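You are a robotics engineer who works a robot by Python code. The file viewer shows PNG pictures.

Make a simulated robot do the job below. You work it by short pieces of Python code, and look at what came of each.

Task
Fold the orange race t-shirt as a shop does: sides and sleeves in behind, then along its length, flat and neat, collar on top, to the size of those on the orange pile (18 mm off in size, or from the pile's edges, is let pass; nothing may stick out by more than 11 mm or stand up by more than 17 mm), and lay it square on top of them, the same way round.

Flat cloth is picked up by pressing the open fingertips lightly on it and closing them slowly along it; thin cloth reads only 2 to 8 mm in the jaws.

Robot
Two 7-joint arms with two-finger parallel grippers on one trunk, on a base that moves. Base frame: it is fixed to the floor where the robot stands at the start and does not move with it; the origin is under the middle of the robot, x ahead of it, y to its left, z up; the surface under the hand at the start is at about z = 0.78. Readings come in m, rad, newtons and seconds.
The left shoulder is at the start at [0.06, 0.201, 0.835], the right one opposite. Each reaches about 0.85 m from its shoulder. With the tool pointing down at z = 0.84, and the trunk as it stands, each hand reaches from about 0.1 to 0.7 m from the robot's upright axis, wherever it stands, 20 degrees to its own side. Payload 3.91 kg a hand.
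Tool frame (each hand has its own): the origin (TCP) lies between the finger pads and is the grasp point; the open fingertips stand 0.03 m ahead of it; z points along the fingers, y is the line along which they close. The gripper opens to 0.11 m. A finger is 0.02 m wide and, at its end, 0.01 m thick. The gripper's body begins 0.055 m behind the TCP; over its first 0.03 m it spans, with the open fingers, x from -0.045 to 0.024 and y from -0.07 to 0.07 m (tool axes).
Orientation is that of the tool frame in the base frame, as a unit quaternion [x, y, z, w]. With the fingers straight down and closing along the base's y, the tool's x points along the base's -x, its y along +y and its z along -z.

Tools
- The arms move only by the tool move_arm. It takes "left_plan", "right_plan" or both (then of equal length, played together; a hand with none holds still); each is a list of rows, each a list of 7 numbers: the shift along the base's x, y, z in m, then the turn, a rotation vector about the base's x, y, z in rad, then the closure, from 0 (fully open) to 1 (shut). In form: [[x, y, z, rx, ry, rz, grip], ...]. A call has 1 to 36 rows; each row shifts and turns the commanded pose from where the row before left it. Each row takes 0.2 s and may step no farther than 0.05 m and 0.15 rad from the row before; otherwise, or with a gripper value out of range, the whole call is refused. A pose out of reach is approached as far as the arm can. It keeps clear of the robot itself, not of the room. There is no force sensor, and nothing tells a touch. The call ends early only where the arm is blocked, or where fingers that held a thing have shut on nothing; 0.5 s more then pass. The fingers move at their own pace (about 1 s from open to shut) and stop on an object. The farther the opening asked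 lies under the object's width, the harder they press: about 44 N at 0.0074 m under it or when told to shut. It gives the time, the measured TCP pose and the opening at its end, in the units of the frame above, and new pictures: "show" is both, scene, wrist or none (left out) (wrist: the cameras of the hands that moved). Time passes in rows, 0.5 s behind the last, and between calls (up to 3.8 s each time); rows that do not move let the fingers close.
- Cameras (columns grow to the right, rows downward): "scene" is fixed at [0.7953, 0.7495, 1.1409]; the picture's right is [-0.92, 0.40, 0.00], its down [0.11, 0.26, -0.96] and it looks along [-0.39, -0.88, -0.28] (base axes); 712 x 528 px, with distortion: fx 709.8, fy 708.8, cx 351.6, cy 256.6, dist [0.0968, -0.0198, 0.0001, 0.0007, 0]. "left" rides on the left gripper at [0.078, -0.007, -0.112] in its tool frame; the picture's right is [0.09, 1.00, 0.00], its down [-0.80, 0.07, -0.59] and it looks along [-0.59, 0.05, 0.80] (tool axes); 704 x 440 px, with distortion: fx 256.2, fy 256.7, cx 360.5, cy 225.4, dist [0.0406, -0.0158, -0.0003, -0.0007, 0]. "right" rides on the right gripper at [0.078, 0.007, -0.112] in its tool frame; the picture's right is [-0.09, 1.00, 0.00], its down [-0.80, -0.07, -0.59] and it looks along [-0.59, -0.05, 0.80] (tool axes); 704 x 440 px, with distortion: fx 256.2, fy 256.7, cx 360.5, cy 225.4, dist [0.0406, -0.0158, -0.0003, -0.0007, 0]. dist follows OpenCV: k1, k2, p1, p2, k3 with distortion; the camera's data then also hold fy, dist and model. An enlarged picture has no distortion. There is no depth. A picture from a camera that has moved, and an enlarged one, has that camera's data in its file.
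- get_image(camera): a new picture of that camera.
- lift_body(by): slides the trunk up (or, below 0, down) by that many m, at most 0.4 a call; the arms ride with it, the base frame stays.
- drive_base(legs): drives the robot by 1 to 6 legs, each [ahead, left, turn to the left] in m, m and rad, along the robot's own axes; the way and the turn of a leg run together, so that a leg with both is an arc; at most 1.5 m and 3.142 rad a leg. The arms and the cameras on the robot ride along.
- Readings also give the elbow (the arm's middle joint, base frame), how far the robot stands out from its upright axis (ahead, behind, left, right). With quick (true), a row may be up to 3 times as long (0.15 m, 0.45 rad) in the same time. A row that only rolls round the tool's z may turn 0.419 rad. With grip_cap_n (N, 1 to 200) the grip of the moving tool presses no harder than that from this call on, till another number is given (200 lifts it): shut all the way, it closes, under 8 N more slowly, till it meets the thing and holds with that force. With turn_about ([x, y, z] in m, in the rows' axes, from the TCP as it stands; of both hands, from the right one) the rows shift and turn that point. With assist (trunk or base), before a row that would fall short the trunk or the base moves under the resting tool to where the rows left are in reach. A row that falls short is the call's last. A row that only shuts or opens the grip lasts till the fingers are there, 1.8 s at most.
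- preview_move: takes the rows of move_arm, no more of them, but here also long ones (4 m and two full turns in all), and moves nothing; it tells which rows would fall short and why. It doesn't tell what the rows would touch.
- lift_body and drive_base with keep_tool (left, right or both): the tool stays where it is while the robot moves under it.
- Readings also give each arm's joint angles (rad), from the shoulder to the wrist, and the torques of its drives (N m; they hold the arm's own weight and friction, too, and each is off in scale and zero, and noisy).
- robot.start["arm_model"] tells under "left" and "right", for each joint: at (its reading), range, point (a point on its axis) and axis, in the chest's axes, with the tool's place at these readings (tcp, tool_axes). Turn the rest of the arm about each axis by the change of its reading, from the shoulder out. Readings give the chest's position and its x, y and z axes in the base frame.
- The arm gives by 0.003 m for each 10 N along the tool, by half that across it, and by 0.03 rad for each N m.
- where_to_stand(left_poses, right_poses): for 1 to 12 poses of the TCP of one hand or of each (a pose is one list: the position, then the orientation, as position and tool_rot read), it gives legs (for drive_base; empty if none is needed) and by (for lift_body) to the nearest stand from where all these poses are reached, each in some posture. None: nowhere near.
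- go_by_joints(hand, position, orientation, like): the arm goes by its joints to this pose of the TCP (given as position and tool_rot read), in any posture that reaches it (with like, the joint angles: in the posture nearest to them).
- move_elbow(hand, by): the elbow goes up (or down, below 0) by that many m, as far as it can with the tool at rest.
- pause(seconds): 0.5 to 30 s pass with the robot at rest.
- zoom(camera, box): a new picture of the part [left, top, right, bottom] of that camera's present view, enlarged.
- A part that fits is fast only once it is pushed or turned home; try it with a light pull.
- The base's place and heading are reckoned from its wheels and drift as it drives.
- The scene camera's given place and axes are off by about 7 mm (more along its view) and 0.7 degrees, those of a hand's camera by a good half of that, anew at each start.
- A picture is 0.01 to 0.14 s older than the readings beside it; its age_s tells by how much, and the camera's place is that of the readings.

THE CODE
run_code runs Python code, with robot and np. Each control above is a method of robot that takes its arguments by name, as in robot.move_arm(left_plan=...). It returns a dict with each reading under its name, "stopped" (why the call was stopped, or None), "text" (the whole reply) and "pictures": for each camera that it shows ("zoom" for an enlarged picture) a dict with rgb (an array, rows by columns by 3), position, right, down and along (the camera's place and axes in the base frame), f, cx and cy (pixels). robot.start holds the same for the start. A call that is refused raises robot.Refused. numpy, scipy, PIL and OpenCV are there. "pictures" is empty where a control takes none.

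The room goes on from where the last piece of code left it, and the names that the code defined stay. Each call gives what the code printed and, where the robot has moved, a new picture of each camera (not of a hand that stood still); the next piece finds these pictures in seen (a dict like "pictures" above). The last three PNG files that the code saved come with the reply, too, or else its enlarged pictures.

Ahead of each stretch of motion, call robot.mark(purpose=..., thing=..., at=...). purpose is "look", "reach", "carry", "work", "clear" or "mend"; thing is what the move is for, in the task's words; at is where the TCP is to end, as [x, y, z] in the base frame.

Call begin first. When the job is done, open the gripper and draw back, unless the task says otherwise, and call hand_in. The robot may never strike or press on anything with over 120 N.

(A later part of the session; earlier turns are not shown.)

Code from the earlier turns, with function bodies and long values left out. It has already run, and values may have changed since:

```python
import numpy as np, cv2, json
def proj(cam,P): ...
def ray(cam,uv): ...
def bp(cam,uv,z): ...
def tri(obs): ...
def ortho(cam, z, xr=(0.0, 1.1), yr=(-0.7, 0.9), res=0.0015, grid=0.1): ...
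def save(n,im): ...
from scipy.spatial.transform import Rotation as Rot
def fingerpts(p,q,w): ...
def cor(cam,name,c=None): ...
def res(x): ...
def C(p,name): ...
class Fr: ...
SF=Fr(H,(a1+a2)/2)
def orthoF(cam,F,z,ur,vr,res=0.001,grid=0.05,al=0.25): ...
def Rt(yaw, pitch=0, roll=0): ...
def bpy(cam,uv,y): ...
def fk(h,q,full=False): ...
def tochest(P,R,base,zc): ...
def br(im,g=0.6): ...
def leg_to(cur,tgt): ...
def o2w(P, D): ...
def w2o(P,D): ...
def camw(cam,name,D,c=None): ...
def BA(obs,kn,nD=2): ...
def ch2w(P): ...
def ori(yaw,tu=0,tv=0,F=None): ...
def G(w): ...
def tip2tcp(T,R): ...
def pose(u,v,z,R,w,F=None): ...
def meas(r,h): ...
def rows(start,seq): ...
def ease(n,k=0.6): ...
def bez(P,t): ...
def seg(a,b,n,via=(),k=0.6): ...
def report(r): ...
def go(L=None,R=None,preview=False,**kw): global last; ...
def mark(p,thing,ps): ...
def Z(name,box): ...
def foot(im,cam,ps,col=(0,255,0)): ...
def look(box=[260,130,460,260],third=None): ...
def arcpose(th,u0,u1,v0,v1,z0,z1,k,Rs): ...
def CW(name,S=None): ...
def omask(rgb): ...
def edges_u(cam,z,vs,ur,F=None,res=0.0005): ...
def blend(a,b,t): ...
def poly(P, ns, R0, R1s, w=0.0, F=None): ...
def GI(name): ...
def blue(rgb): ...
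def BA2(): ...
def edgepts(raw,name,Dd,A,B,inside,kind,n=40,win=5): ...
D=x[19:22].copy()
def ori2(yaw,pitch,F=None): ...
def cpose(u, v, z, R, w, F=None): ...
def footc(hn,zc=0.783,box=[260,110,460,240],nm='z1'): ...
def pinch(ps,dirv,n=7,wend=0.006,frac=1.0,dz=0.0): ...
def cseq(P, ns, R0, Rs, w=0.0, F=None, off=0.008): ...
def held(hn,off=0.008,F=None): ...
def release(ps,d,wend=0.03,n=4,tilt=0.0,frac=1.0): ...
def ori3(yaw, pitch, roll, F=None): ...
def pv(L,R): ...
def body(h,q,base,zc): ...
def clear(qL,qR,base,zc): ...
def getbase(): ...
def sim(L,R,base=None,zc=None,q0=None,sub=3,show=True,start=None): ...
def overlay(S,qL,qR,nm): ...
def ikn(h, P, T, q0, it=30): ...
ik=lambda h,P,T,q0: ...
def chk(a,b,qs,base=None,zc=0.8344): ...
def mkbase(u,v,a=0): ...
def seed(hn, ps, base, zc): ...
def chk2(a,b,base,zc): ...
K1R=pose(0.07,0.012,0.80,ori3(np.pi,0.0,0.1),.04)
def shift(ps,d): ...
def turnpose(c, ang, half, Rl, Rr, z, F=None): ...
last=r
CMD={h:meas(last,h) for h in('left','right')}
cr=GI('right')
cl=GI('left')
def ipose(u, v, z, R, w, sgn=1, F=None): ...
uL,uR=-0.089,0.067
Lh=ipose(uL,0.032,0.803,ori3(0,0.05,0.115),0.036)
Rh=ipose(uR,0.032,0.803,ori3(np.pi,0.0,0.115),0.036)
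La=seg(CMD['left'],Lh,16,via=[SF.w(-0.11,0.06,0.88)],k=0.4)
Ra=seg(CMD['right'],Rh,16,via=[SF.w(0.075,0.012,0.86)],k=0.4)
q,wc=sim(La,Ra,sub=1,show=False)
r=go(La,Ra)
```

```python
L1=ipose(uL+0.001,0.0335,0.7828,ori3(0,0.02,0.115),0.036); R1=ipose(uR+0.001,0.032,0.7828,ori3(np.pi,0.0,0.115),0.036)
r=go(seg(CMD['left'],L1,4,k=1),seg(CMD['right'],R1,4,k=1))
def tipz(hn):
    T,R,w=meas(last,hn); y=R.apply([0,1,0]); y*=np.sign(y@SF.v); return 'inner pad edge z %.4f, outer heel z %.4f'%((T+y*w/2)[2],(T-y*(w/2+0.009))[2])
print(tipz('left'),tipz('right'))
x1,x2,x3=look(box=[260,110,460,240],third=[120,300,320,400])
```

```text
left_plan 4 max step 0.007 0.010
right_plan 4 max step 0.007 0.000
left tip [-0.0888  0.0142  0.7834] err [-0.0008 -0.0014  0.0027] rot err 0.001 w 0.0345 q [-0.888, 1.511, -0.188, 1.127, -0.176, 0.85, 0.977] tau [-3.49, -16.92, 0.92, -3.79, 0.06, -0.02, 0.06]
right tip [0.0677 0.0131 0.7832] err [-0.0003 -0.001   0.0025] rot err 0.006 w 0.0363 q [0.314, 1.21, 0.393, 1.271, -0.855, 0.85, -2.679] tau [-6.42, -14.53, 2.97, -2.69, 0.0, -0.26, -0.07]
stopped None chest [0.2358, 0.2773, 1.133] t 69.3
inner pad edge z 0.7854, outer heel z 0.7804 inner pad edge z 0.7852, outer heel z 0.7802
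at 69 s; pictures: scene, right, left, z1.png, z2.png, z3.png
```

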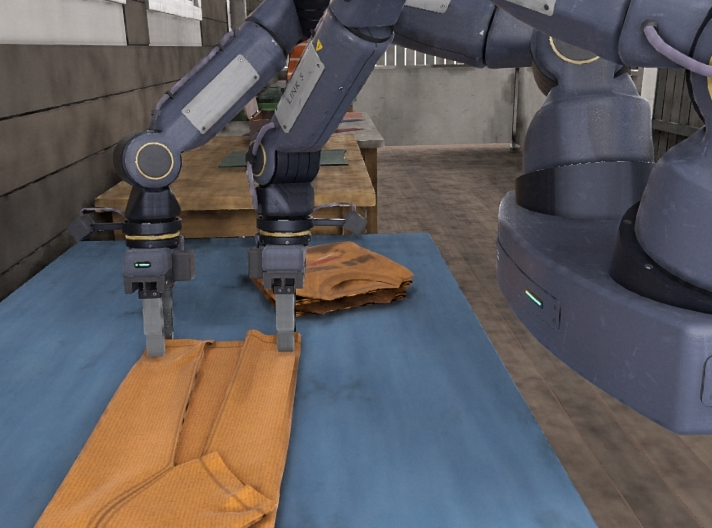

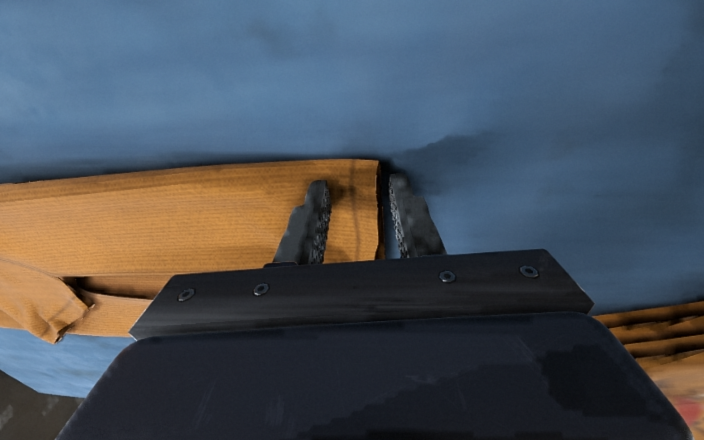

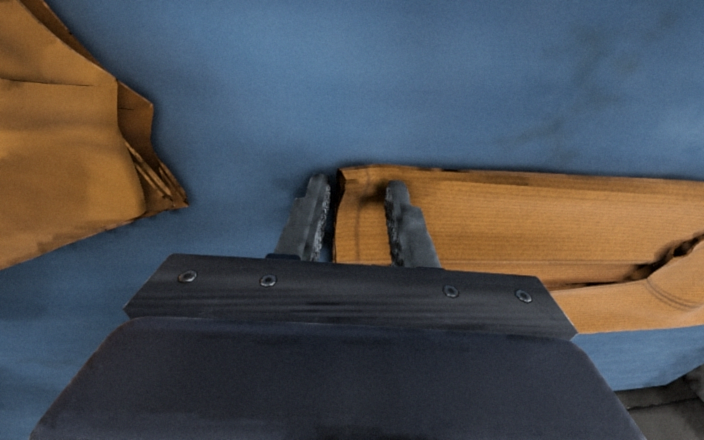

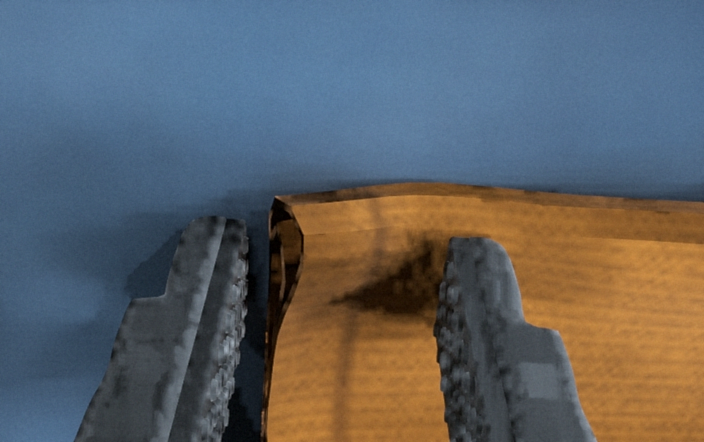

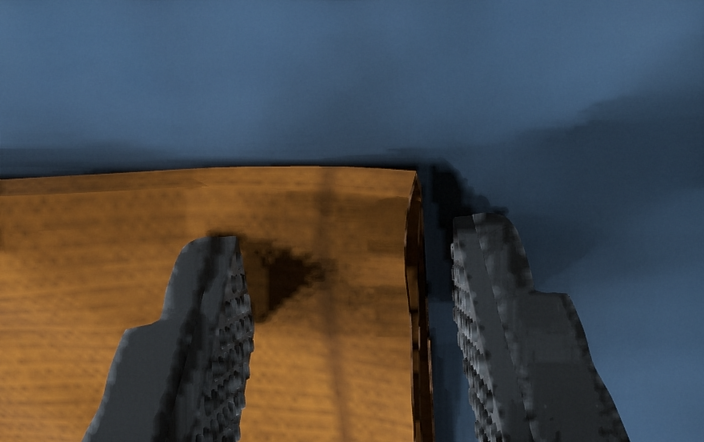

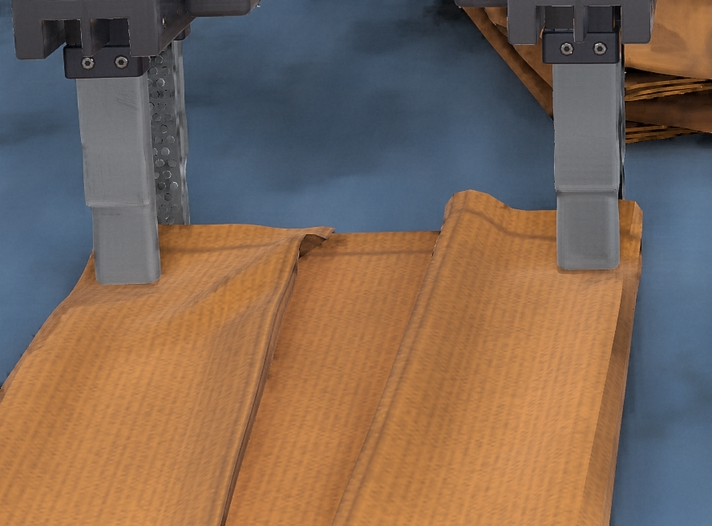

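```python
def epinch(u,v,z,yaw,pitch,w0,ws,th,rmax):
    out=[]
    for w in ws:
        we=max(w,ws[-3]); ro=min(rmax,np.arcsin(th/(we+0.009)))
        T,R,_=ipose(u,v,z,ori3(yaw,pitch,ro),we); out.append((T,R,w))
    return out
ws=[0.032,0.028,0.024,0.020,0.016,0.012,0.008,0.0,0.0]
Lp=epinch(uL+0.001,0.0335,0.7834,0,0.02,0.036,ws,0.0052,0.2); Rp=epinch(uR+0.001,0.032,0.7834,np.pi,0.0,0.036,ws,0.0052,0.2)
mark('work','pinch the hem of the orange race t-shirt',Rp[-1])
r=go(Lp,Rp)
print(tipz('left'),tipz('right'))
x1,x2,x3=look(box=[260,110,460,240],third=[120,300,320,400])
```

```text
left_plan 9 max step 0.002 0.022
right_plan 9 max step 0.002 0.022
left tip [-0.0879  0.0286  0.7837] err [ 0.0001 -0.001   0.0011] rot err 0.003 w 0.0036 q [-0.904, 1.532, -0.216, 1.096, -0.188, 0.932, 0.988] tau [-3.78, -17.87, 0.4, -3.72, -0.04, 0.09, 0.1]
right tip [0.0672 0.0272 0.7833] err [-0.0008 -0.0008  0.0007] rot err 0.004 w 0.0079 q [0.361, 1.222, 0.45, 1.272, -0.813, 0.831, -2.737] tau [-6.66, -15.71, 4.24, -1.96, 0.18, -0.14, -0.02]
stopped None chest [0.2361, 0.2769, 1.1327] t 76.2
inner pad edge z 0.7841, outer heel z 0.7816 inner pad edge z 0.7841, outer heel z 0.7807
at 76 s; pictures: scene, right, left, z1.png, z2.png, z3.png
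```

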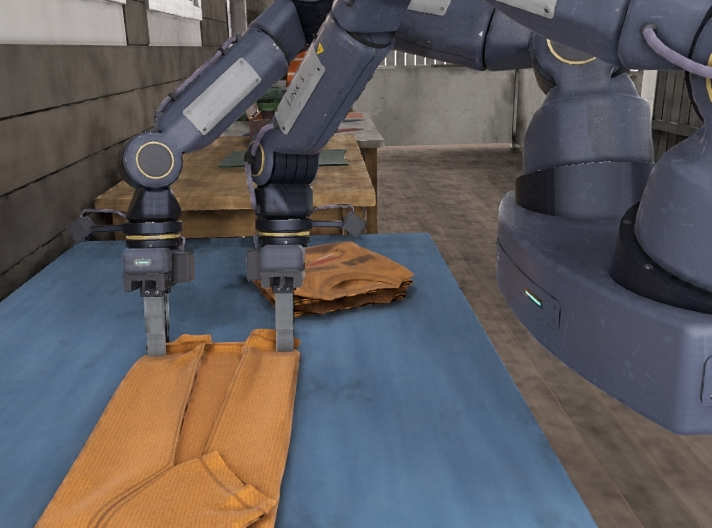

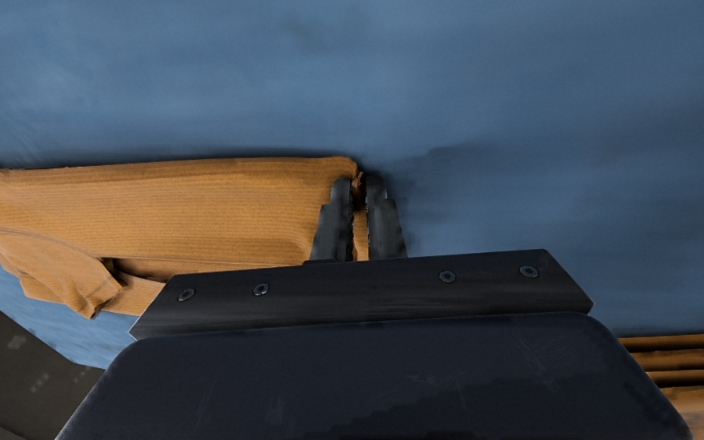

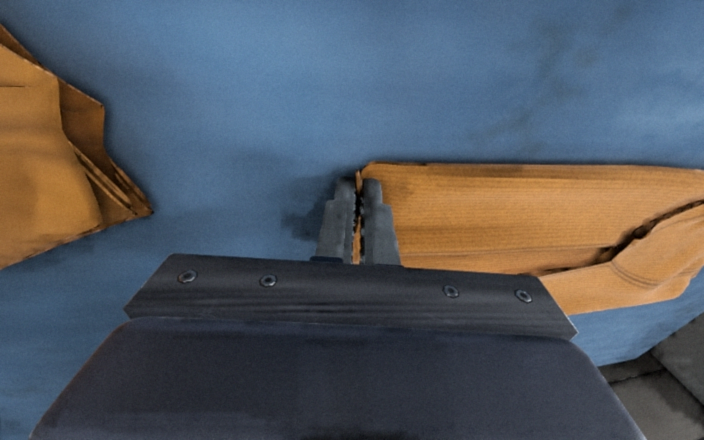

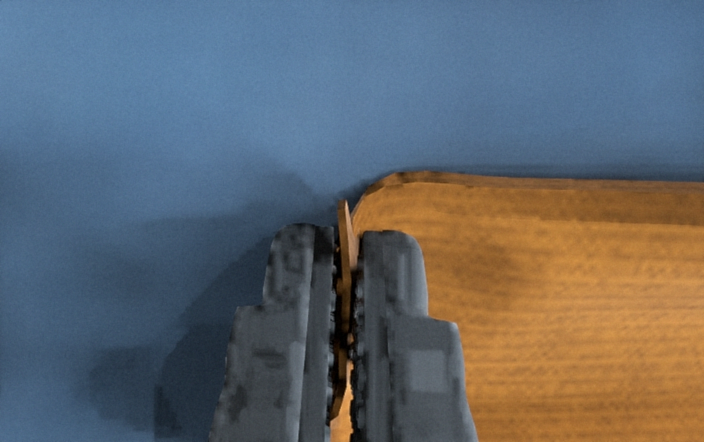

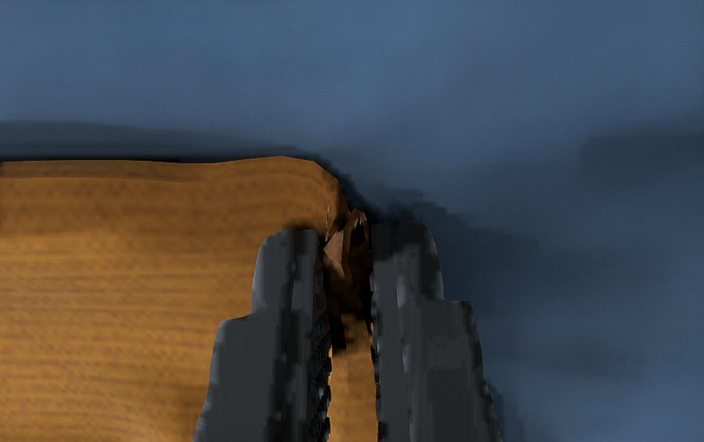

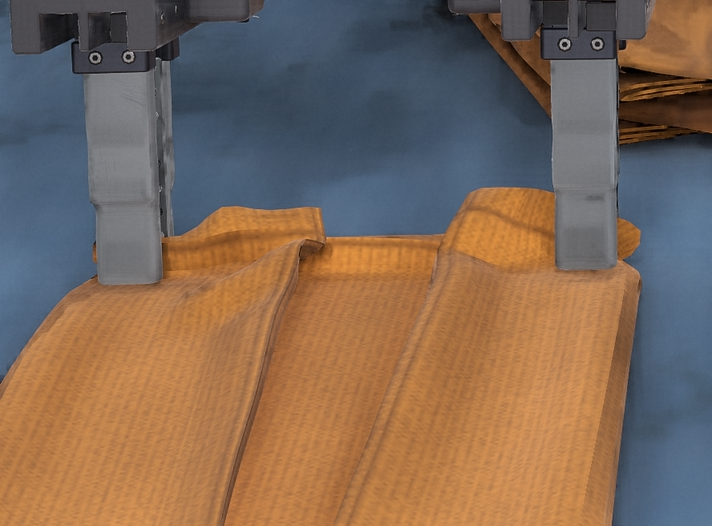

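```python
def cur(hn,F=None): return tuple((F or SF).l(CMD[hn][0]))
uL,uR=-0.088,0.068
Lq=poly([cur('left'),(uL,0.036,0.797),(uL+0.002,0.21,0.965),(uL+0.002,0.24,0.982)],[2,11,2],CMD['left'][1],[ori3(0,0.02,0.18),ori3(0,0.05,0.02),ori3(0,0.06,0.0)])
Rq=poly([cur('right'),(uR,0.035,0.797),(uR+0.001,0.21,0.965),(uR+0.001,0.24,0.982)],[2,11,2],CMD['right'][1],[ori3(np.pi,0.0,0.18),ori3(np.pi,0.02,0.06),ori3(np.pi,0.03,0.05)])
L2=poly([(uL+0.002,0.24,0.982),(uL+0.003,0.275,0.963),(uL+0.005,0.42,0.819),(uL+0.005,0.432,0.809)],[2,10,2],Lq[-1][1],[ori3(0,0.08,-0.03),ori3(0,0.17,-0.18),ori3(0,0.18,-0.2)])
R2=poly([(uR+0.001,0.24,0.982),(uR+0.002,0.275,0.963),(uR+0.004,0.42,0.819),(uR+0.004,0.432,0.809)],[2,10,2],Rq[-1][1],[ori3(np.pi,0.07,0.05),ori3(np.pi,0.27,0.07),ori3(np.pi,0.28,0.07)])
print(pv(Lq+L2,Rq+R2)); q,wc=sim(Lq+L2,Rq+R2,sub=1,show=False); print(wc,q)
mark('work','fold the orange race t-shirt along its length',R2[-1])
r=go(Lq,Rq)
c=Z('scene',[0,150,400,528]); save('z1',c['rgb'])
```

```text
every row is in reach
0.02161896778897622 {'left': array([ 0.2817,  0.8078, -0.0651,  2.0317, -0.3943,  0.0936,  0.053 ]), 'right': array([-0.5827,  1.7173,  0.3507,  0.545 , -0.9213,  0.9789, -2.0881])}
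left_plan 15 max step 0.022 0.015
right_plan 15 max step 0.022 0.011
left tip [-0.0858  0.2401  0.9826] err [0.0002 0.0001 0.0006] rot err 0.005 w 0.0035 q [-0.689, 0.635, -0.272, 1.876, -0.264, 0.763, 0.646] tau [-3.94, -10.7, 1.25, -4.83, -0.05, -0.05, 0.15]
right tip [0.0686 0.2395 0.9823] err [-0.0004 -0.0005  0.0003] rot err 0.005 w 0.0075 q [-0.236, 1.112, 0.471, 1.056, -0.74, 1.257, -2.339] tau [-6.44, -17.82, 4.03, -4.5, -0.01, -0.19, 0.02]
stopped None chest [0.2369, 0.2782, 1.1327] t 79.8
at 80 s; pictures: scene, right, left, z1.png
```

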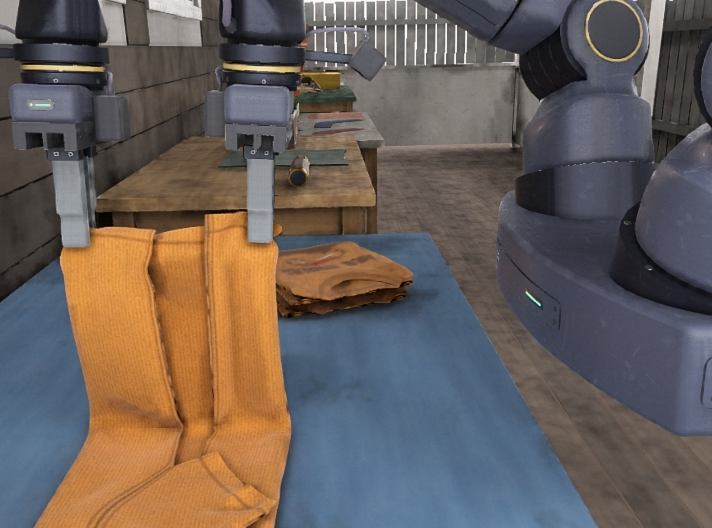

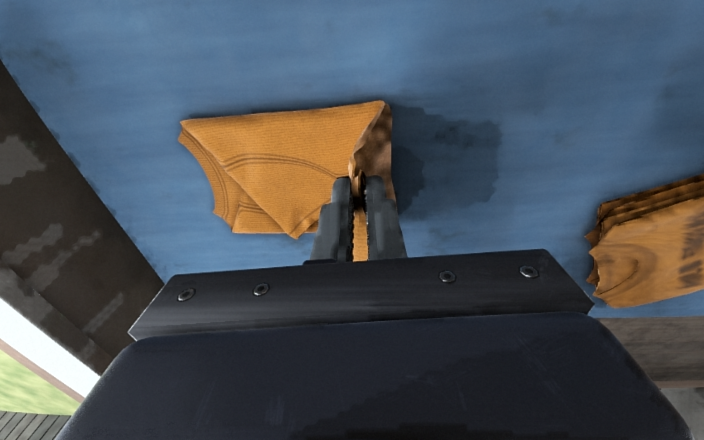

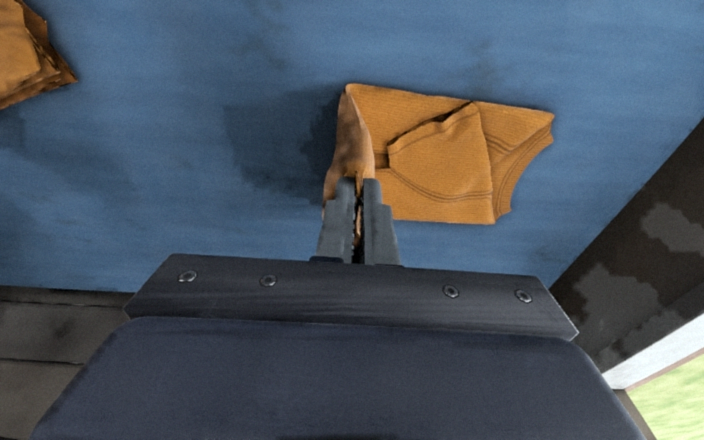

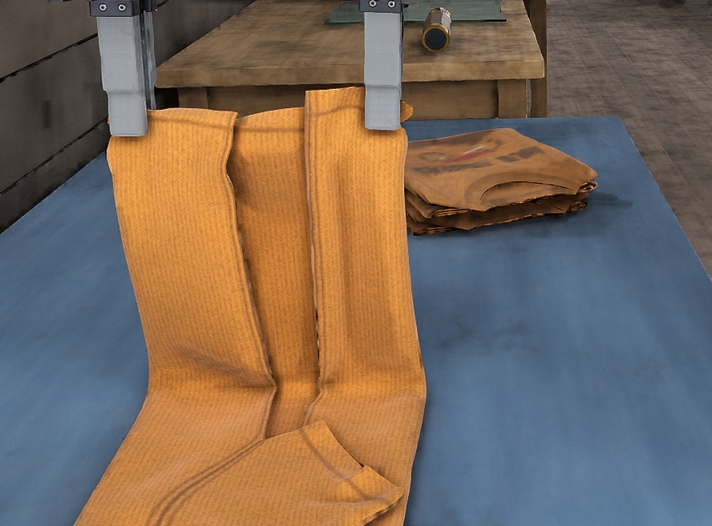

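```python
S12=dict(seen)
def edges_v(cam,z,us,vr,F=None,res=0.0005):
    F=F or SF; F2=Fr(F.o,F.a+np.pi/2)
    return [(-a,b) for a,b in edges_u(cam,z,[-u for u in us],vr,F=F2,res=res)]
for n in('left','right'):
    c=camw(S12[n],n,D); print(n,edges_v(c,0.784,[-0.08,-0.057,0,0.054,0.075],(0.4,0.56)))
r=go(L2,R2)
print(clear(np.array(r['left_joint angles']),np.array(r['right_joint angles']),getbase(),1.133))
cs=GI('scene'); cl=GI('left'); cr=GI('right')
save('z1',orthoF(cl,SF,0.792,(-0.15,0.15),(0.2,0.55),res=0.0005,grid=0.02,al=0.15))
save('z2',orthoF(cr,SF,0.792,(-0.15,0.15),(0.2,0.55),res=0.0005,grid=0.02,al=0.15))
c=Z('scene',[0,330,340,528]); save('z3',c['rgb'])
for n,c in(('left',cl),('right',cr)): print(n,edges_v(c,0.793,[-0.09,-0.06,-0.03,0.03,0.05,0.07],(0.15,0.3)))
```

```text
left [(-0.08, [(0.4785, '-')]), (-0.057, [(0.4935, '-')]), (0, [(0.4765, '-')]), (0.054, [(0.4905, '-')]), (0.075, [(0.478, '-')])]
right [(-0.08, [(0.4785, '-')]), (-0.057, [(0.4925, '-')]), (0, [(0.477, '-')]), (0.054, [(0.491, '-')]), (0.075, [(0.4795, '-')])]
left_plan 14 max step 0.021 0.018
right_plan 14 max step 0.021 0.020
left tip [-0.0827  0.4317  0.8097] err [ 0.0003 -0.0003  0.0007] rot err 0.004 w 0.0035 q [0.253, 0.801, -0.082, 2.044, -0.387, 0.08, 0.065] tau [-4.26, -12.85, 2.01, -0.97, 0.06, -0.3, 0.13]
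right tip [0.0713 0.4318 0.81  ] err [-0.0007 -0.0002  0.001 ] rot err 0.006 w 0.0075 q [-0.583, 1.688, 0.321, 0.592, -0.901, 0.958, -2.079] tau [-6.11, -20.17, 2.09, -5.0, -0.2, -0.32, -0.05]
stopped None chest [0.2374, 0.2797, 1.1327] t 84.4
(np.float64(0.034584404898752766), 5, 5)
left [(-0.09, [(0.2285, '+')]), (-0.06, [(0.225, '+')]), (-0.03, [(0.223, '+')]), (0.03, [(0.2225, '+')]), (0.05, [(0.2215, '+')]), (0.07, [(0.2205, '+'), (0.2655, '-')])]
right [(-0.09, [(0.221, '+'), (0.2215, '-')]), (-0.06, [(0.2285, '+'), (0.2475, '-')]), (-0.03, [(0.227, '+'), (0.269, '-')]), (0.03, [(0.227, '+')]), (0.05, [(0.227, '+')]), (0.07, [])]
at 85 s; pictures: scene, right, left, z1.png, z2.png, z3.png
```

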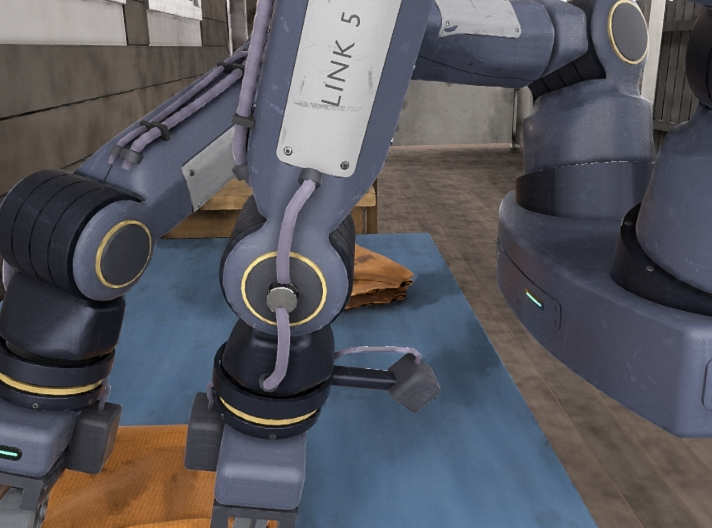

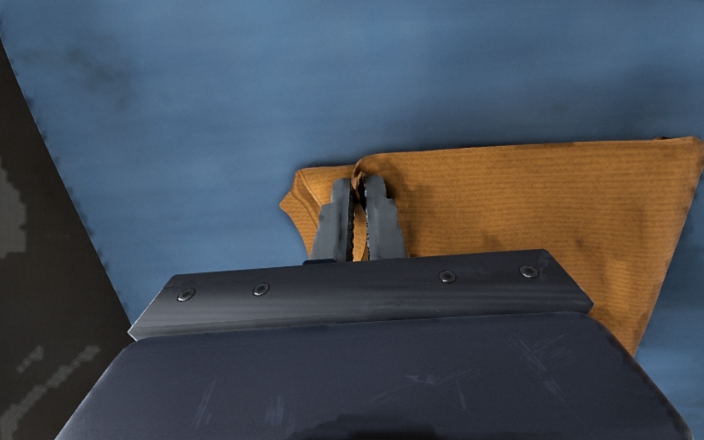

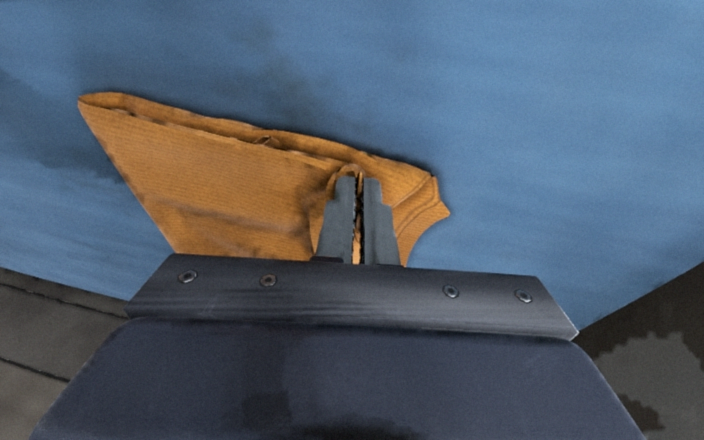

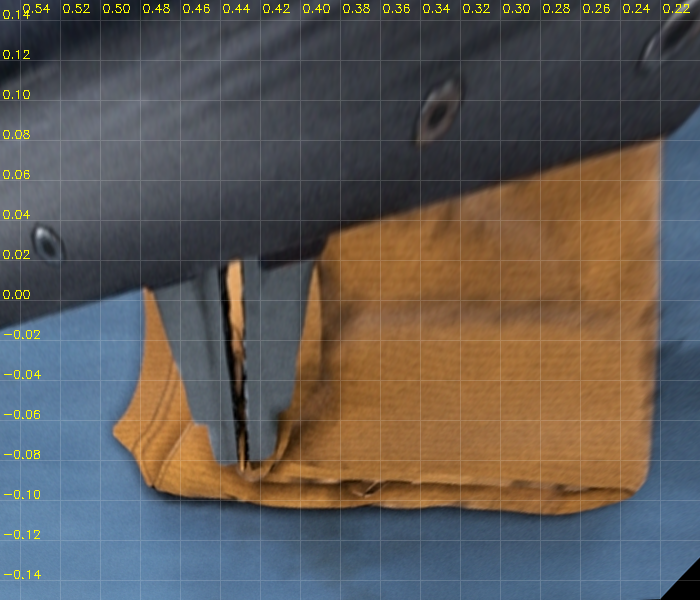

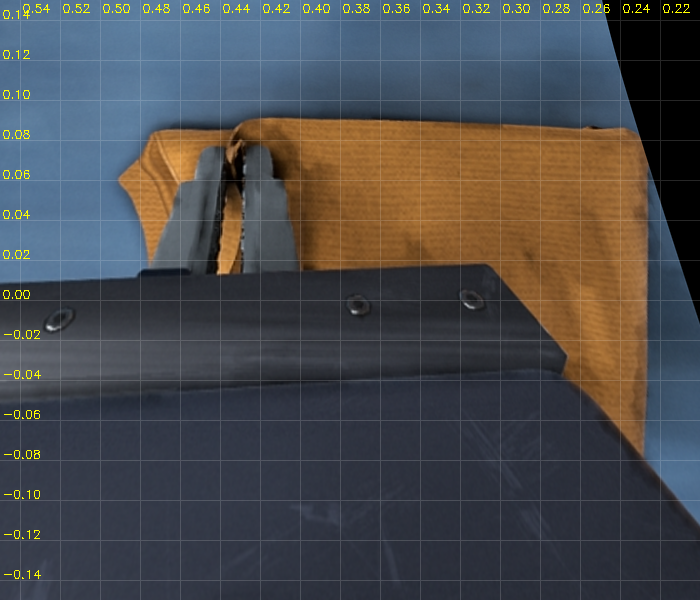

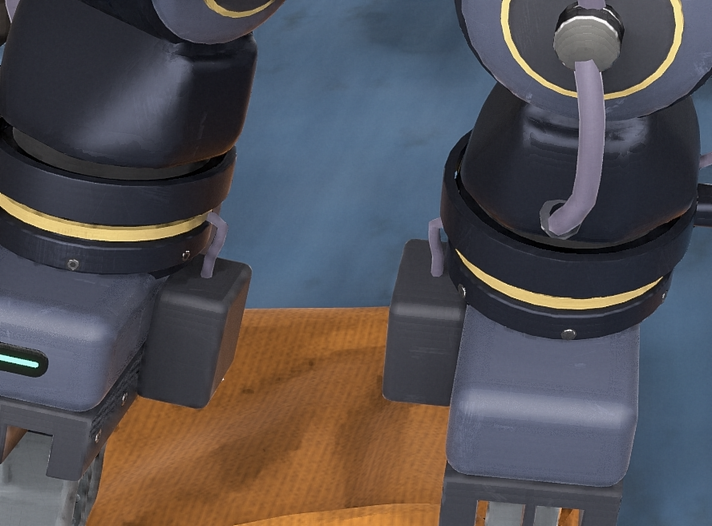

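```python
uL,uR=-0.083,0.072
Lq=poly([cur('left'),(uL,0.4395,0.807)],[2],CMD['left'][1],[CMD['left'][1]])
Rq=poly([cur('right'),(uR,0.4395,0.807)],[2],CMD['right'][1],[ori3(np.pi,0.30,0.07)])
Lq+=release(Lq[-1],SF.v,0.026,n=3,tilt=0.2); Rq+=release(Rq[-1],SF.v,0.028,n=3,tilt=0.0)
Lb=pose(uL,0.492,0.808,ori3(0,0.27,-0.1),0.026); Rb=pose(uR,0.492,0.808,ori3(np.pi,0.40,0.14),0.028)
Lq+=seg(Lq[-1],Lb,4,k=0.2); Rq+=seg(Rq[-1],Rb,4,k=0.2)
Lc=pose(uL-0.008,0.36,0.89,ori3(0,0.15,0.1),0.05); Rc=pose(uR-0.002,0.36,0.89,ori3(np.pi,0.18,0.16),0.05)
Lq+=seg(Lb,Lc,8,via=[SF.w(uL,0.50,0.865)]); Rq+=seg(Rb,Rc,8,via=[SF.w(uR-0.01,0.49,0.865)])
print(pv(Lq,Rq)); q,wc=sim(Lq,Rq,sub=1,show=True)
```

```text
every row is in reach
1 clr 0.035 5-5 err 0.000 0.000 [ 0.28  0.81 -0.07  2.03 -0.39  0.09  0.05] [-0.59  1.71  0.32  0.56 -0.9   0.96 -2.08]
2 clr 0.033 5-5 err 0.000 0.000 [ 0.3   0.81 -0.06  2.03 -0.4   0.1   0.04] [-0.6   1.72  0.32  0.54 -0.91  0.96 -2.07]
3 clr 0.033 5-5 err 0.000 0.000 [ 0.31  0.81 -0.05  2.02 -0.4   0.1   0.04] [-0.61  1.73  0.32  0.52 -0.9   0.97 -2.08]
4 clr 0.033 5-5 err 0.000 0.000 [ 0.33  0.8  -0.05  2.02 -0.41  0.11  0.03] [-0.62  1.75  0.33  0.49 -0.9   0.98 -2.09]
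5 clr 0.033 5-5 err 0.000 0.000 [ 0.34  0.8  -0.04  2.02 -0.41  0.12  0.02] [-0.63  1.77  0.33  0.45 -0.89  1.   -2.1 ]
6 clr 0.033 5-5 err 0.000 0.000 [ 0.35  0.79 -0.04  2.02 -0.41  0.12  0.02] [-0.63  1.77  0.33  0.44 -0.89  1.   -2.11]
7 clr 0.032 5-5 err 0.000 0.000 [ 0.33  0.79 -0.07  2.03 -0.42  0.08  0.02] [-0.64  1.78  0.33  0.43 -0.9   0.98 -2.09]
8 clr 0.031 5-5 err 0.000 0.000 [ 0.32  0.78 -0.11  2.04 -0.43  0.04  0.02] [-0.66  1.8   0.32  0.41 -0.91  0.95 -2.06]
9 clr 0.030 5-5 err 0.000 0.000 [ 0.3   0.78 -0.15  2.05 -0.44 -0.    0.01] [-0.68  1.82  0.32  0.39 -0.91  0.93 -2.04]
10 clr 0.030 5-5 err 0.000 0.000 [ 0.29  0.78 -0.19  2.06 -0.44 -0.04  0.01] [-0.7   1.83  0.31  0.36 -0.92  0.92 -2.02]
11 clr 0.029 5-5 err 0.000 0.000 [ 0.25  0.76 -0.21  2.07 -0.43 -0.02  0.02] [-0.69  1.81  0.32  0.38 -0.91  0.93 -2.03]
12 clr 0.029 5-5 err 0.000 0.000 [ 0.18  0.73 -0.26  2.08 -0.41  0.02  0.03] [-0.68  1.76  0.33  0.44 -0.9   0.94 -2.04]
13 clr 0.030 5-5 err 0.000 0.000 [ 0.06  0.71 -0.33  2.1  -0.38  0.06  0.07] [-0.65  1.69  0.34  0.52 -0.89  0.95 -2.05]
14 clr 0.031 5-5 err 0.000 0.000 [-0.1   0.7  -0.42  2.12 -0.35  0.1   0.12] [-0.61  1.61  0.36  0.63 -0.88  0.95 -2.05]
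15 clr 0.034 5-5 err 0.000 0.000 [-0.28  0.71 -0.5   2.13 -0.31  0.14  0.2 ] [-0.55  1.53  0.37  0.74 -0.87  0.94 -2.07]
16 clr 0.038 3-2 err 0.000 0.000 [-0.44  0.74 -0.55  2.13 -0.28  0.19  0.28] [-0.49  1.46  0.38  0.85 -0.85  0.93 -2.09]
17 clr 0.039 3-2 err 0.000 0.000 [-0.57  0.77 -0.58  2.12 -0.24  0.25  0.35] [-0.43  1.4   0.39  0.93 -0.84  0.93 -2.12]
18 clr 0.040 3-2 err 0.000 0.000 [-0.65  0.79 -0.59  2.1  -0.22  0.29  0.4 ] [-0.39  1.36  0.4   0.98 -0.84  0.93 -2.14]
at 89 s; pictures: scene
```

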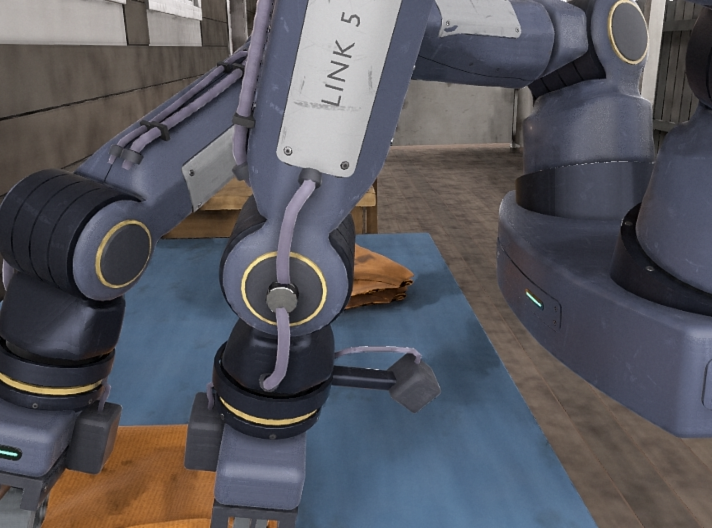

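```python
Lq=poly([cur('left'),(uL,0.4395,0.807)],[2],CMD['left'][1],[CMD['left'][1]])
Rq=poly([cur('right'),(uR,0.4395,0.807)],[2],CMD['right'][1],[ori3(np.pi,0.30,0.07)])
Lq+=release(Lq[-1],SF.v,0.026,n=3,tilt=0.25); Rq+=release(Rq[-1],SF.v,0.028,n=3,tilt=0.2)
Lb=pose(uL,0.490,0.811,ori3(0,0.27,-0.1),0.026); Rb=pose(uR,0.490,0.812,ori3(np.pi,0.40,0.14),0.028)
Lq+=seg(Lq[-1],Lb,4,k=0.2); Rq+=seg(Rq[-1],Rb,4,k=0.2)
Lc=pose(uL-0.008,0.33,0.89,ori3(0,0.12,0.12),0.05); Rc=pose(uR-0.002,0.33,0.89,ori3(np.pi,0.12,0.16),0.05)
Lq+=seg(Lb,Lc,8,via=[SF.w(uL,0.495,0.87)]); Rq+=seg(Rb,Rc,8,via=[SF.w(uR-0.01,0.485,0.87)])
mark('clear','hem of the orange race t-shirt',Rc)
r=go(Lq,Rq)
cs=GI('scene'); cl=GI('left'); cr=GI('right')
save('z1',orthoF(cl,SF,0.792,(-0.15,0.15),(0.2,0.55),res=0.0005,grid=0.02,al=0.15))
save('z2',orthoF(cr,SF,0.792,(-0.15,0.15),(0.2,0.55),res=0.0005,grid=0.02,al=0.15))
c=Z('scene',[0,330,340,528]); save('z3',c['rgb'])
for n,c in(('left',cl),('right',cr)): print(n,edges_v(c,0.793,[-0.09,-0.06,-0.03,0.03,0.05,0.07],(0.15,0.3)))
```

```text
left_plan 18 max step 0.037 0.043
right_plan 18 max step 0.035 0.045
left tip [-0.0912  0.3289  0.8907] err [-0.0002 -0.0011  0.0007] rot err 0.004 w 0.0497 q [-0.716, 0.826, -0.557, 2.056, -0.23, 0.374, 0.497] tau [-3.38, -11.61, 0.29, -2.54, -0.11, -0.21, 0.04]
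right tip [0.0694 0.3294 0.8907] err [-0.0006 -0.0006  0.0007] rot err 0.008 w 0.0485 q [-0.309, 1.323, 0.442, 1.023, -0.819, 0.963, -2.197] tau [-7.21, -17.9, 3.9, -4.57, 0.01, -0.18, 0.0]
stopped None chest [0.2371, 0.2789, 1.1327] t 93.5
left [(-0.09, [(0.2425, '+')]), (-0.06, [(0.2425, '+')]), (-0.03, [(0.2425, '+'), (0.279, '-'), (0.298, '+')]), (0.03, [(0.2885, '+')]), (0.05, [(0.284, '+')]), (0.07, [(0.279, '+')])]
right [(-0.09, []), (-0.06, []), (-0.03, [(0.2405, '+'), (0.2475, '-'), (0.296, '+')]), (0.03, [(0.2425, '+'), (0.2855, '-')]), (0.05, [(0.2425, '+')]), (0.07, [(0.2445, '+')])]
at 94 s; pictures: scene, right, left, z1.png, z2.png, z3.png
```

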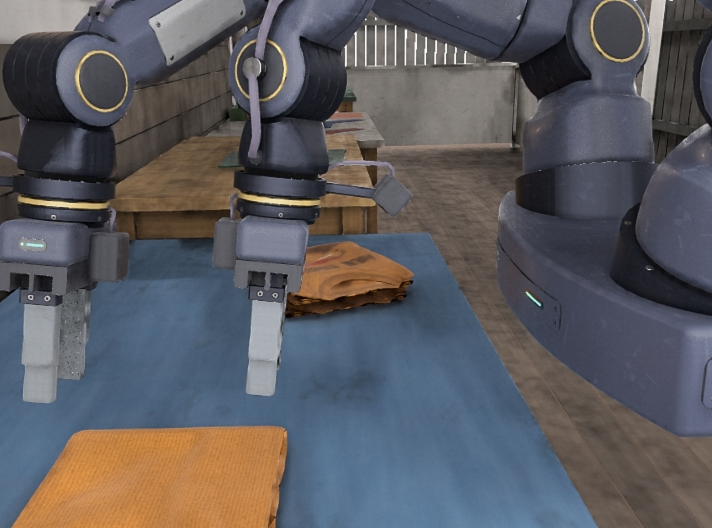

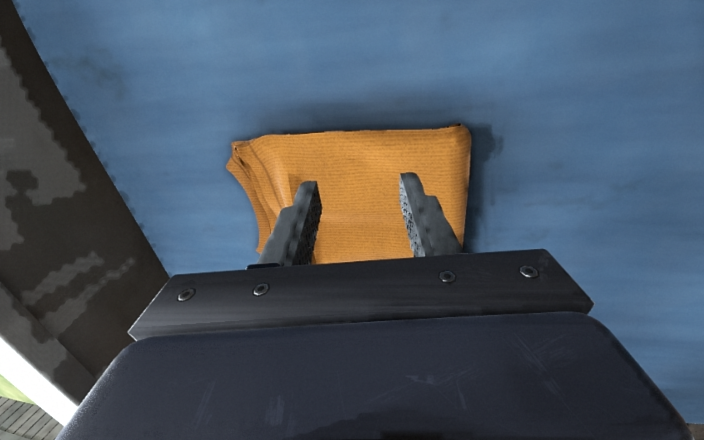

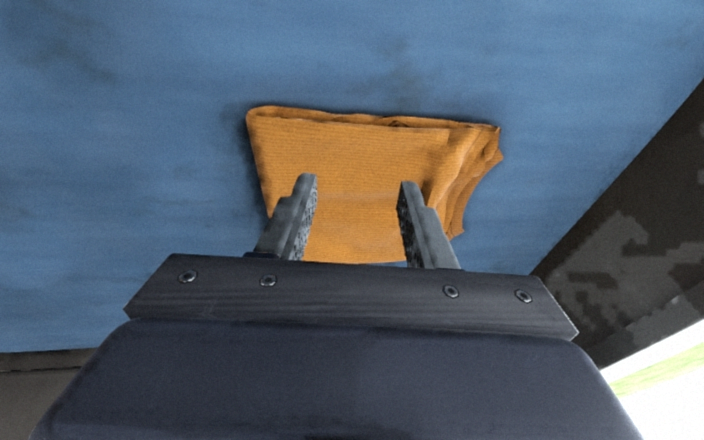

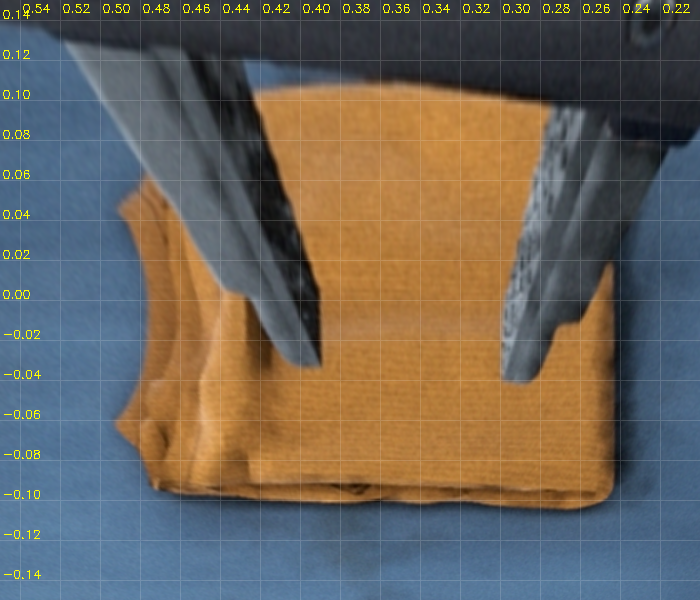

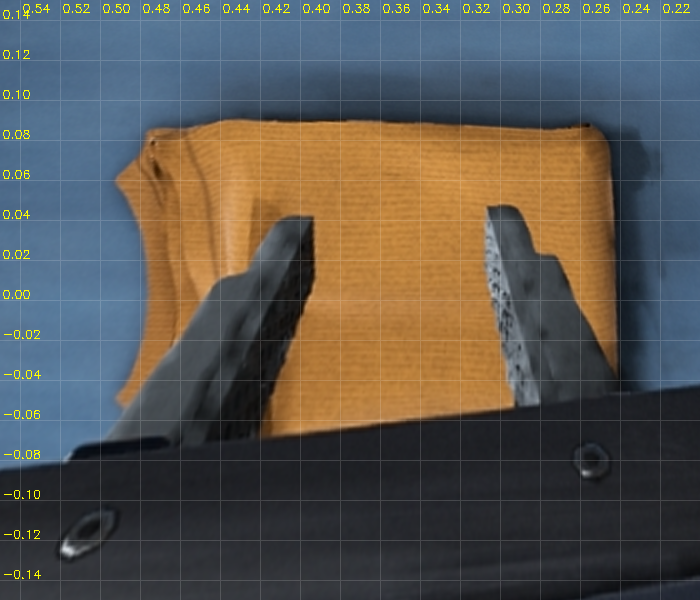

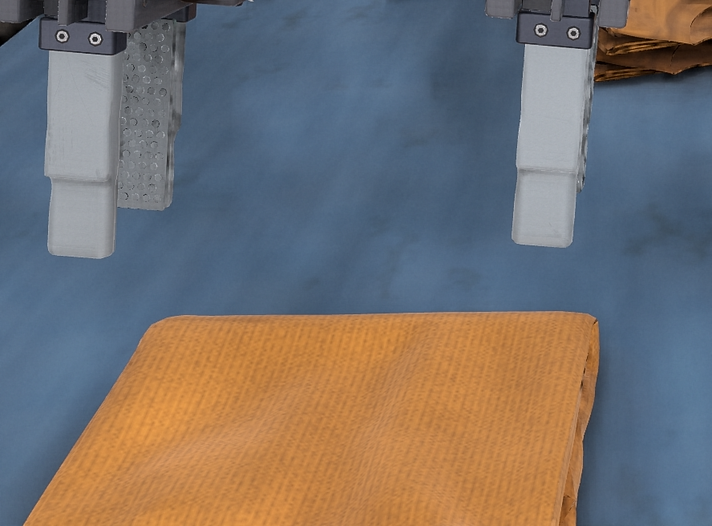

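```python
S13=dict(seen)
f1=Z('left',[380,100,530,250]); save('z1',f1['rgb'])
f2=Z('right',[200,110,340,260]); save('z2',f2['rgb'])
f3=Z('left',[225,85,420,200]); save('z3',f3['rgb'])
print('fold top edge, scene',[edges_v(cs,z,[-0.08,-0.04,0,0.04,0.06],(0.15,0.3)) for z in(0.795,0.800,0.805)])
print('fold top edge, left',[edges_v(cl,z,[-0.08,-0.04],(0.15,0.26)) for z in(0.795,0.800,0.805)])
print('fold top edge, right',[edges_v(cr,z,[0.04,0.06],(0.15,0.26)) for z in(0.795,0.800,0.805)])
```

```text
fold top edge, scene [[(-0.08, [(0.23, '+')]), (-0.04, [(0.2285, '+')]), (0, [(0.228, '+')]), (0.04, [(0.2255, '+')]), (0.06, [(0.225, '+')])], [(-0.08, [(0.239, '+')]), (-0.04, [(0.2375, '+')]), (0, [(0.2365, '+')]), (0.04, [(0.2345, '+')]), (0.06, [(0.234, '+')])], [(-0.08, [(0.248, '+')]), (-0.04, [(0.246, '+')]), (0, [(0.2455, '+')]), (0.04, [(0.2435, '+')]), (0.06, [(0.243, '+')])]]
fold top edge, left [[(-0.08, [(0.243, '+')]), (-0.04, [(0.243, '+')])], [(-0.08, [(0.2445, '+')]), (-0.04, [(0.245, '+')])], [(-0.08, [(0.246, '+')]), (-0.04, [(0.2465, '+')])]]
fold top edge, right [[(0.04, [(0.243, '+')]), (0.06, [(0.244, '+')])], [(0.04, [(0.244, '+')]), (0.06, [(0.245, '+')])], [(0.04, [(0.245, '+')]), (0.06, [(0.246, '+')])]]
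at 94 s; pictures: z1.png, z2.png, z3.png
```

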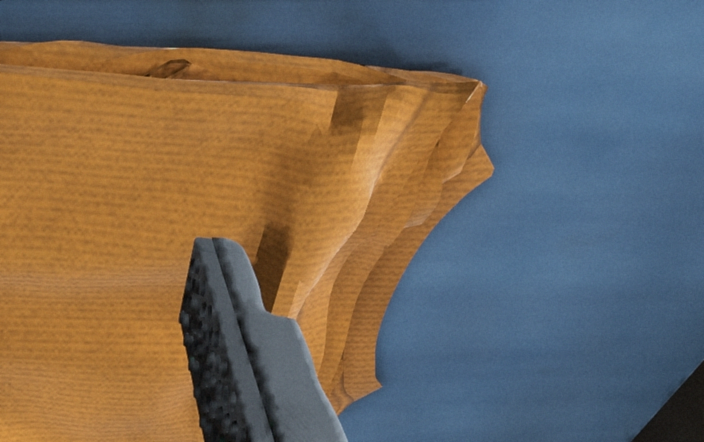

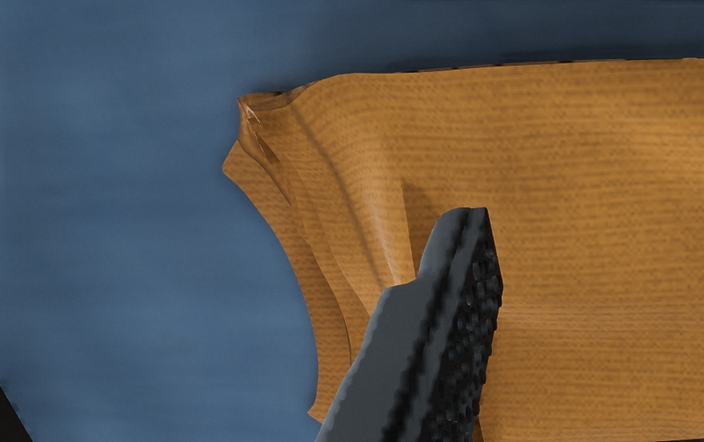

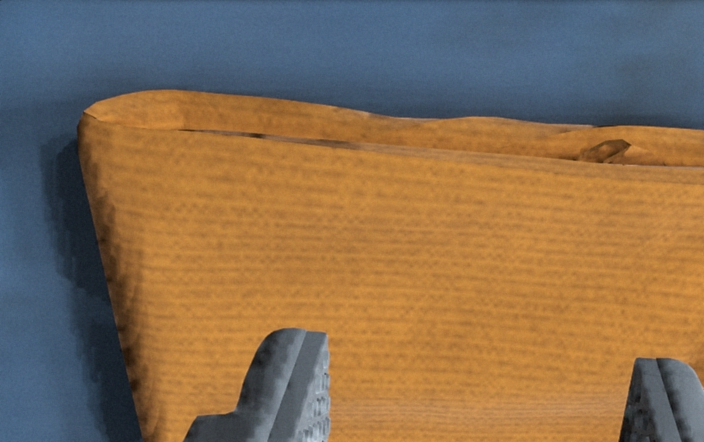

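```python
uL,uR=-0.083,0.067
Lh=ipose(uL,0.279,0.820,ori3(0,0.04,0.2),0.043); Rh=ipose(uR,0.280,0.820,ori3(np.pi,0.0,0.2),0.043)
La=seg(CMD['left'],Lh,6,via=[SF.w(uL,0.262,0.86)]); Ra=seg(CMD['right'],Rh,6,via=[SF.w(uR,0.262,0.86)])
print(pv(La,Ra)); q,wc=sim(La,Ra,sub=1,show=False); print(wc,q)
mark('reach','folded end of the orange race t-shirt',Rh)
r=go(La,Ra)
x1=footc('left',0.785,box=[260,100,460,230]); x2=footc('right',0.785,box=[260,100,460,230],nm='z2')
```

```text
every row is in reach
0.03422197855890245 {'left': array([-0.764 ,  1.174 , -0.4689,  1.7922, -0.1384,  0.474 ,  0.6336]), 'right': array([-0.1018,  1.3998,  0.4604,  1.0597, -0.7952,  0.9133, -2.3788])}
left_plan 6 max step 0.024 0.024
right_plan 6 max step 0.024 0.027
left tip [-0.0829  0.2571  0.8157] err [ 0.0001 -0.0008 -0.    ] rot err 0.007 w 0.0437 q [-0.771, 1.169, -0.473, 1.801, -0.141, 0.466, 0.634] tau [-4.07, -15.02, -0.62, -2.35, -0.13, -0.03, 0.06]
right tip [0.0666 0.2589 0.8166] err [-0.0004 -0.0001  0.0009] rot err 0.004 w 0.0425 q [-0.106, 1.389, 0.456, 1.07, -0.789, 0.909, -2.372] tau [-7.09, -17.61, 4.44, -3.49, 0.13, -0.15, 0.0]
stopped None chest [0.237, 0.2781, 1.1327] t 96.0
at 96 s; pictures: scene, right, left, z1.png, z2.png
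```

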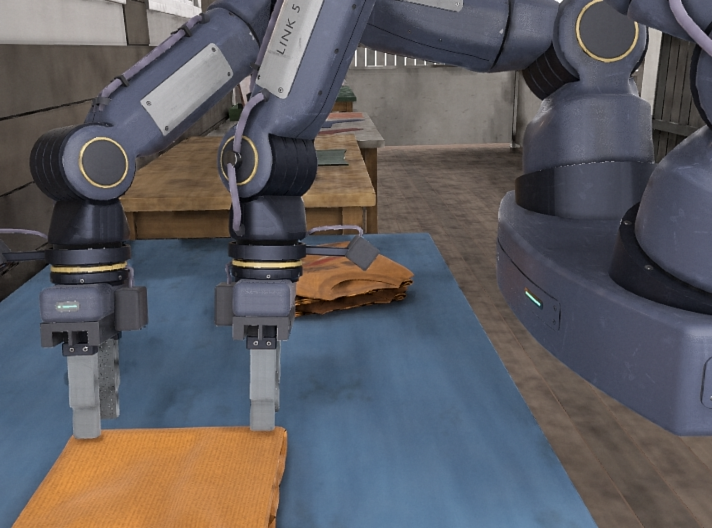

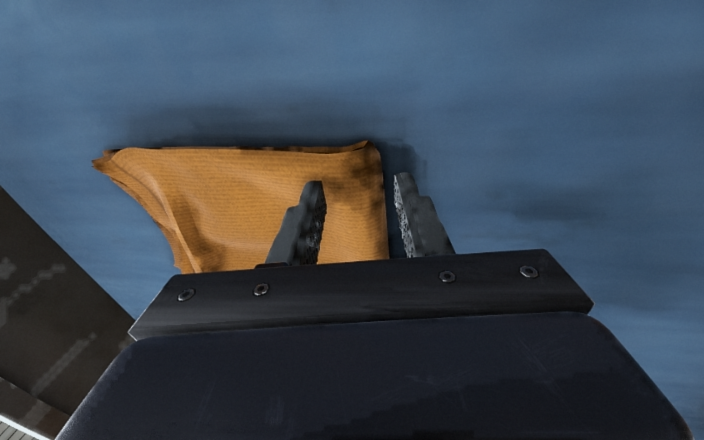

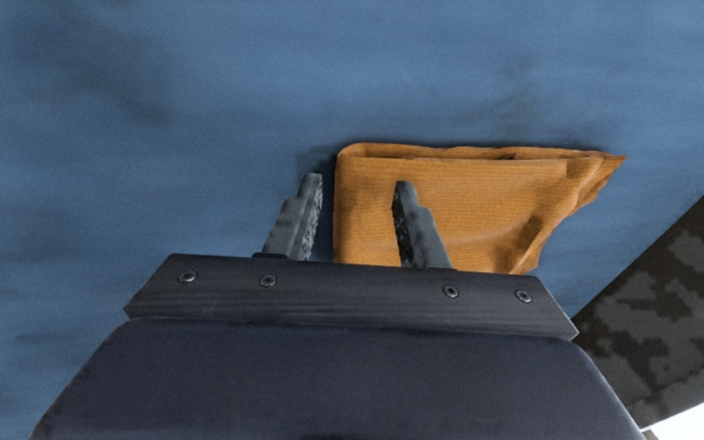

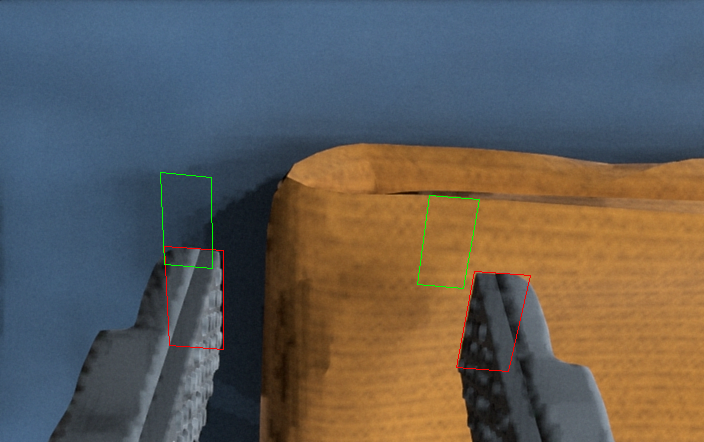

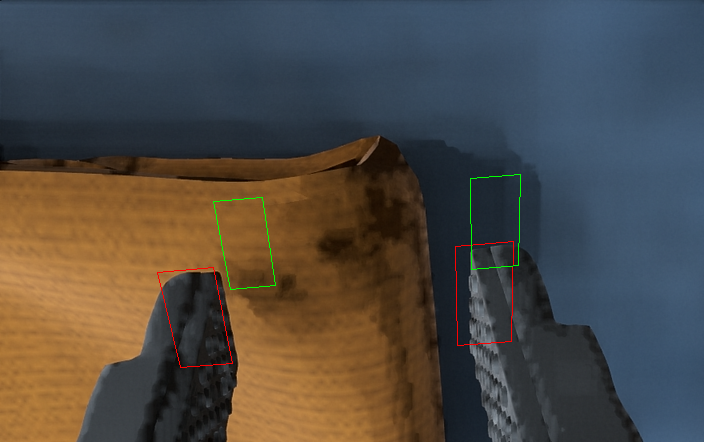

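```python
vI=0.2835
L1=ipose(uL,vI,0.7878,ori3(0,0.02,0.2),0.043); R1=ipose(uR,vI+0.0005,0.7878,ori3(np.pi,0.0,0.2),0.043)
r=go(seg(CMD['left'],L1,5,k=1),seg(CMD['right'],R1,5,k=1))
print(tipz('left'),tipz('right'))
x1,x2,x3=look(box=[260,100,460,230],third=[20,380,320,528])
```

```text
left_plan 5 max step 0.010 0.006
right_plan 5 max step 0.010 0.000
left tip [-0.0825  0.2613  0.7865] err [ 0.0005 -0.0011  0.003 ] rot err 0.004 w 0.0435 q [-0.723, 1.244, -0.457, 1.759, -0.134, 0.436, 0.628] tau [-3.29, -12.03, 0.3, -1.75, 0.01, -0.24, 0.08]
right tip [0.0663 0.2626 0.7863] err [-0.0007 -0.0003  0.0028] rot err 0.004 w 0.0423 q [-0.106, 1.457, 0.438, 1.028, -0.801, 0.874, -2.381] tau [-7.25, -15.72, 3.34, -2.8, 0.03, -0.39, 0.02]
stopped None chest [0.2366, 0.2781, 1.133] t 97.1
inner pad edge z 0.7908, outer heel z 0.7804 inner pad edge z 0.7905, outer heel z 0.7803
at 98 s; pictures: scene, right, left, z1.png, z2.png, z3.png
```

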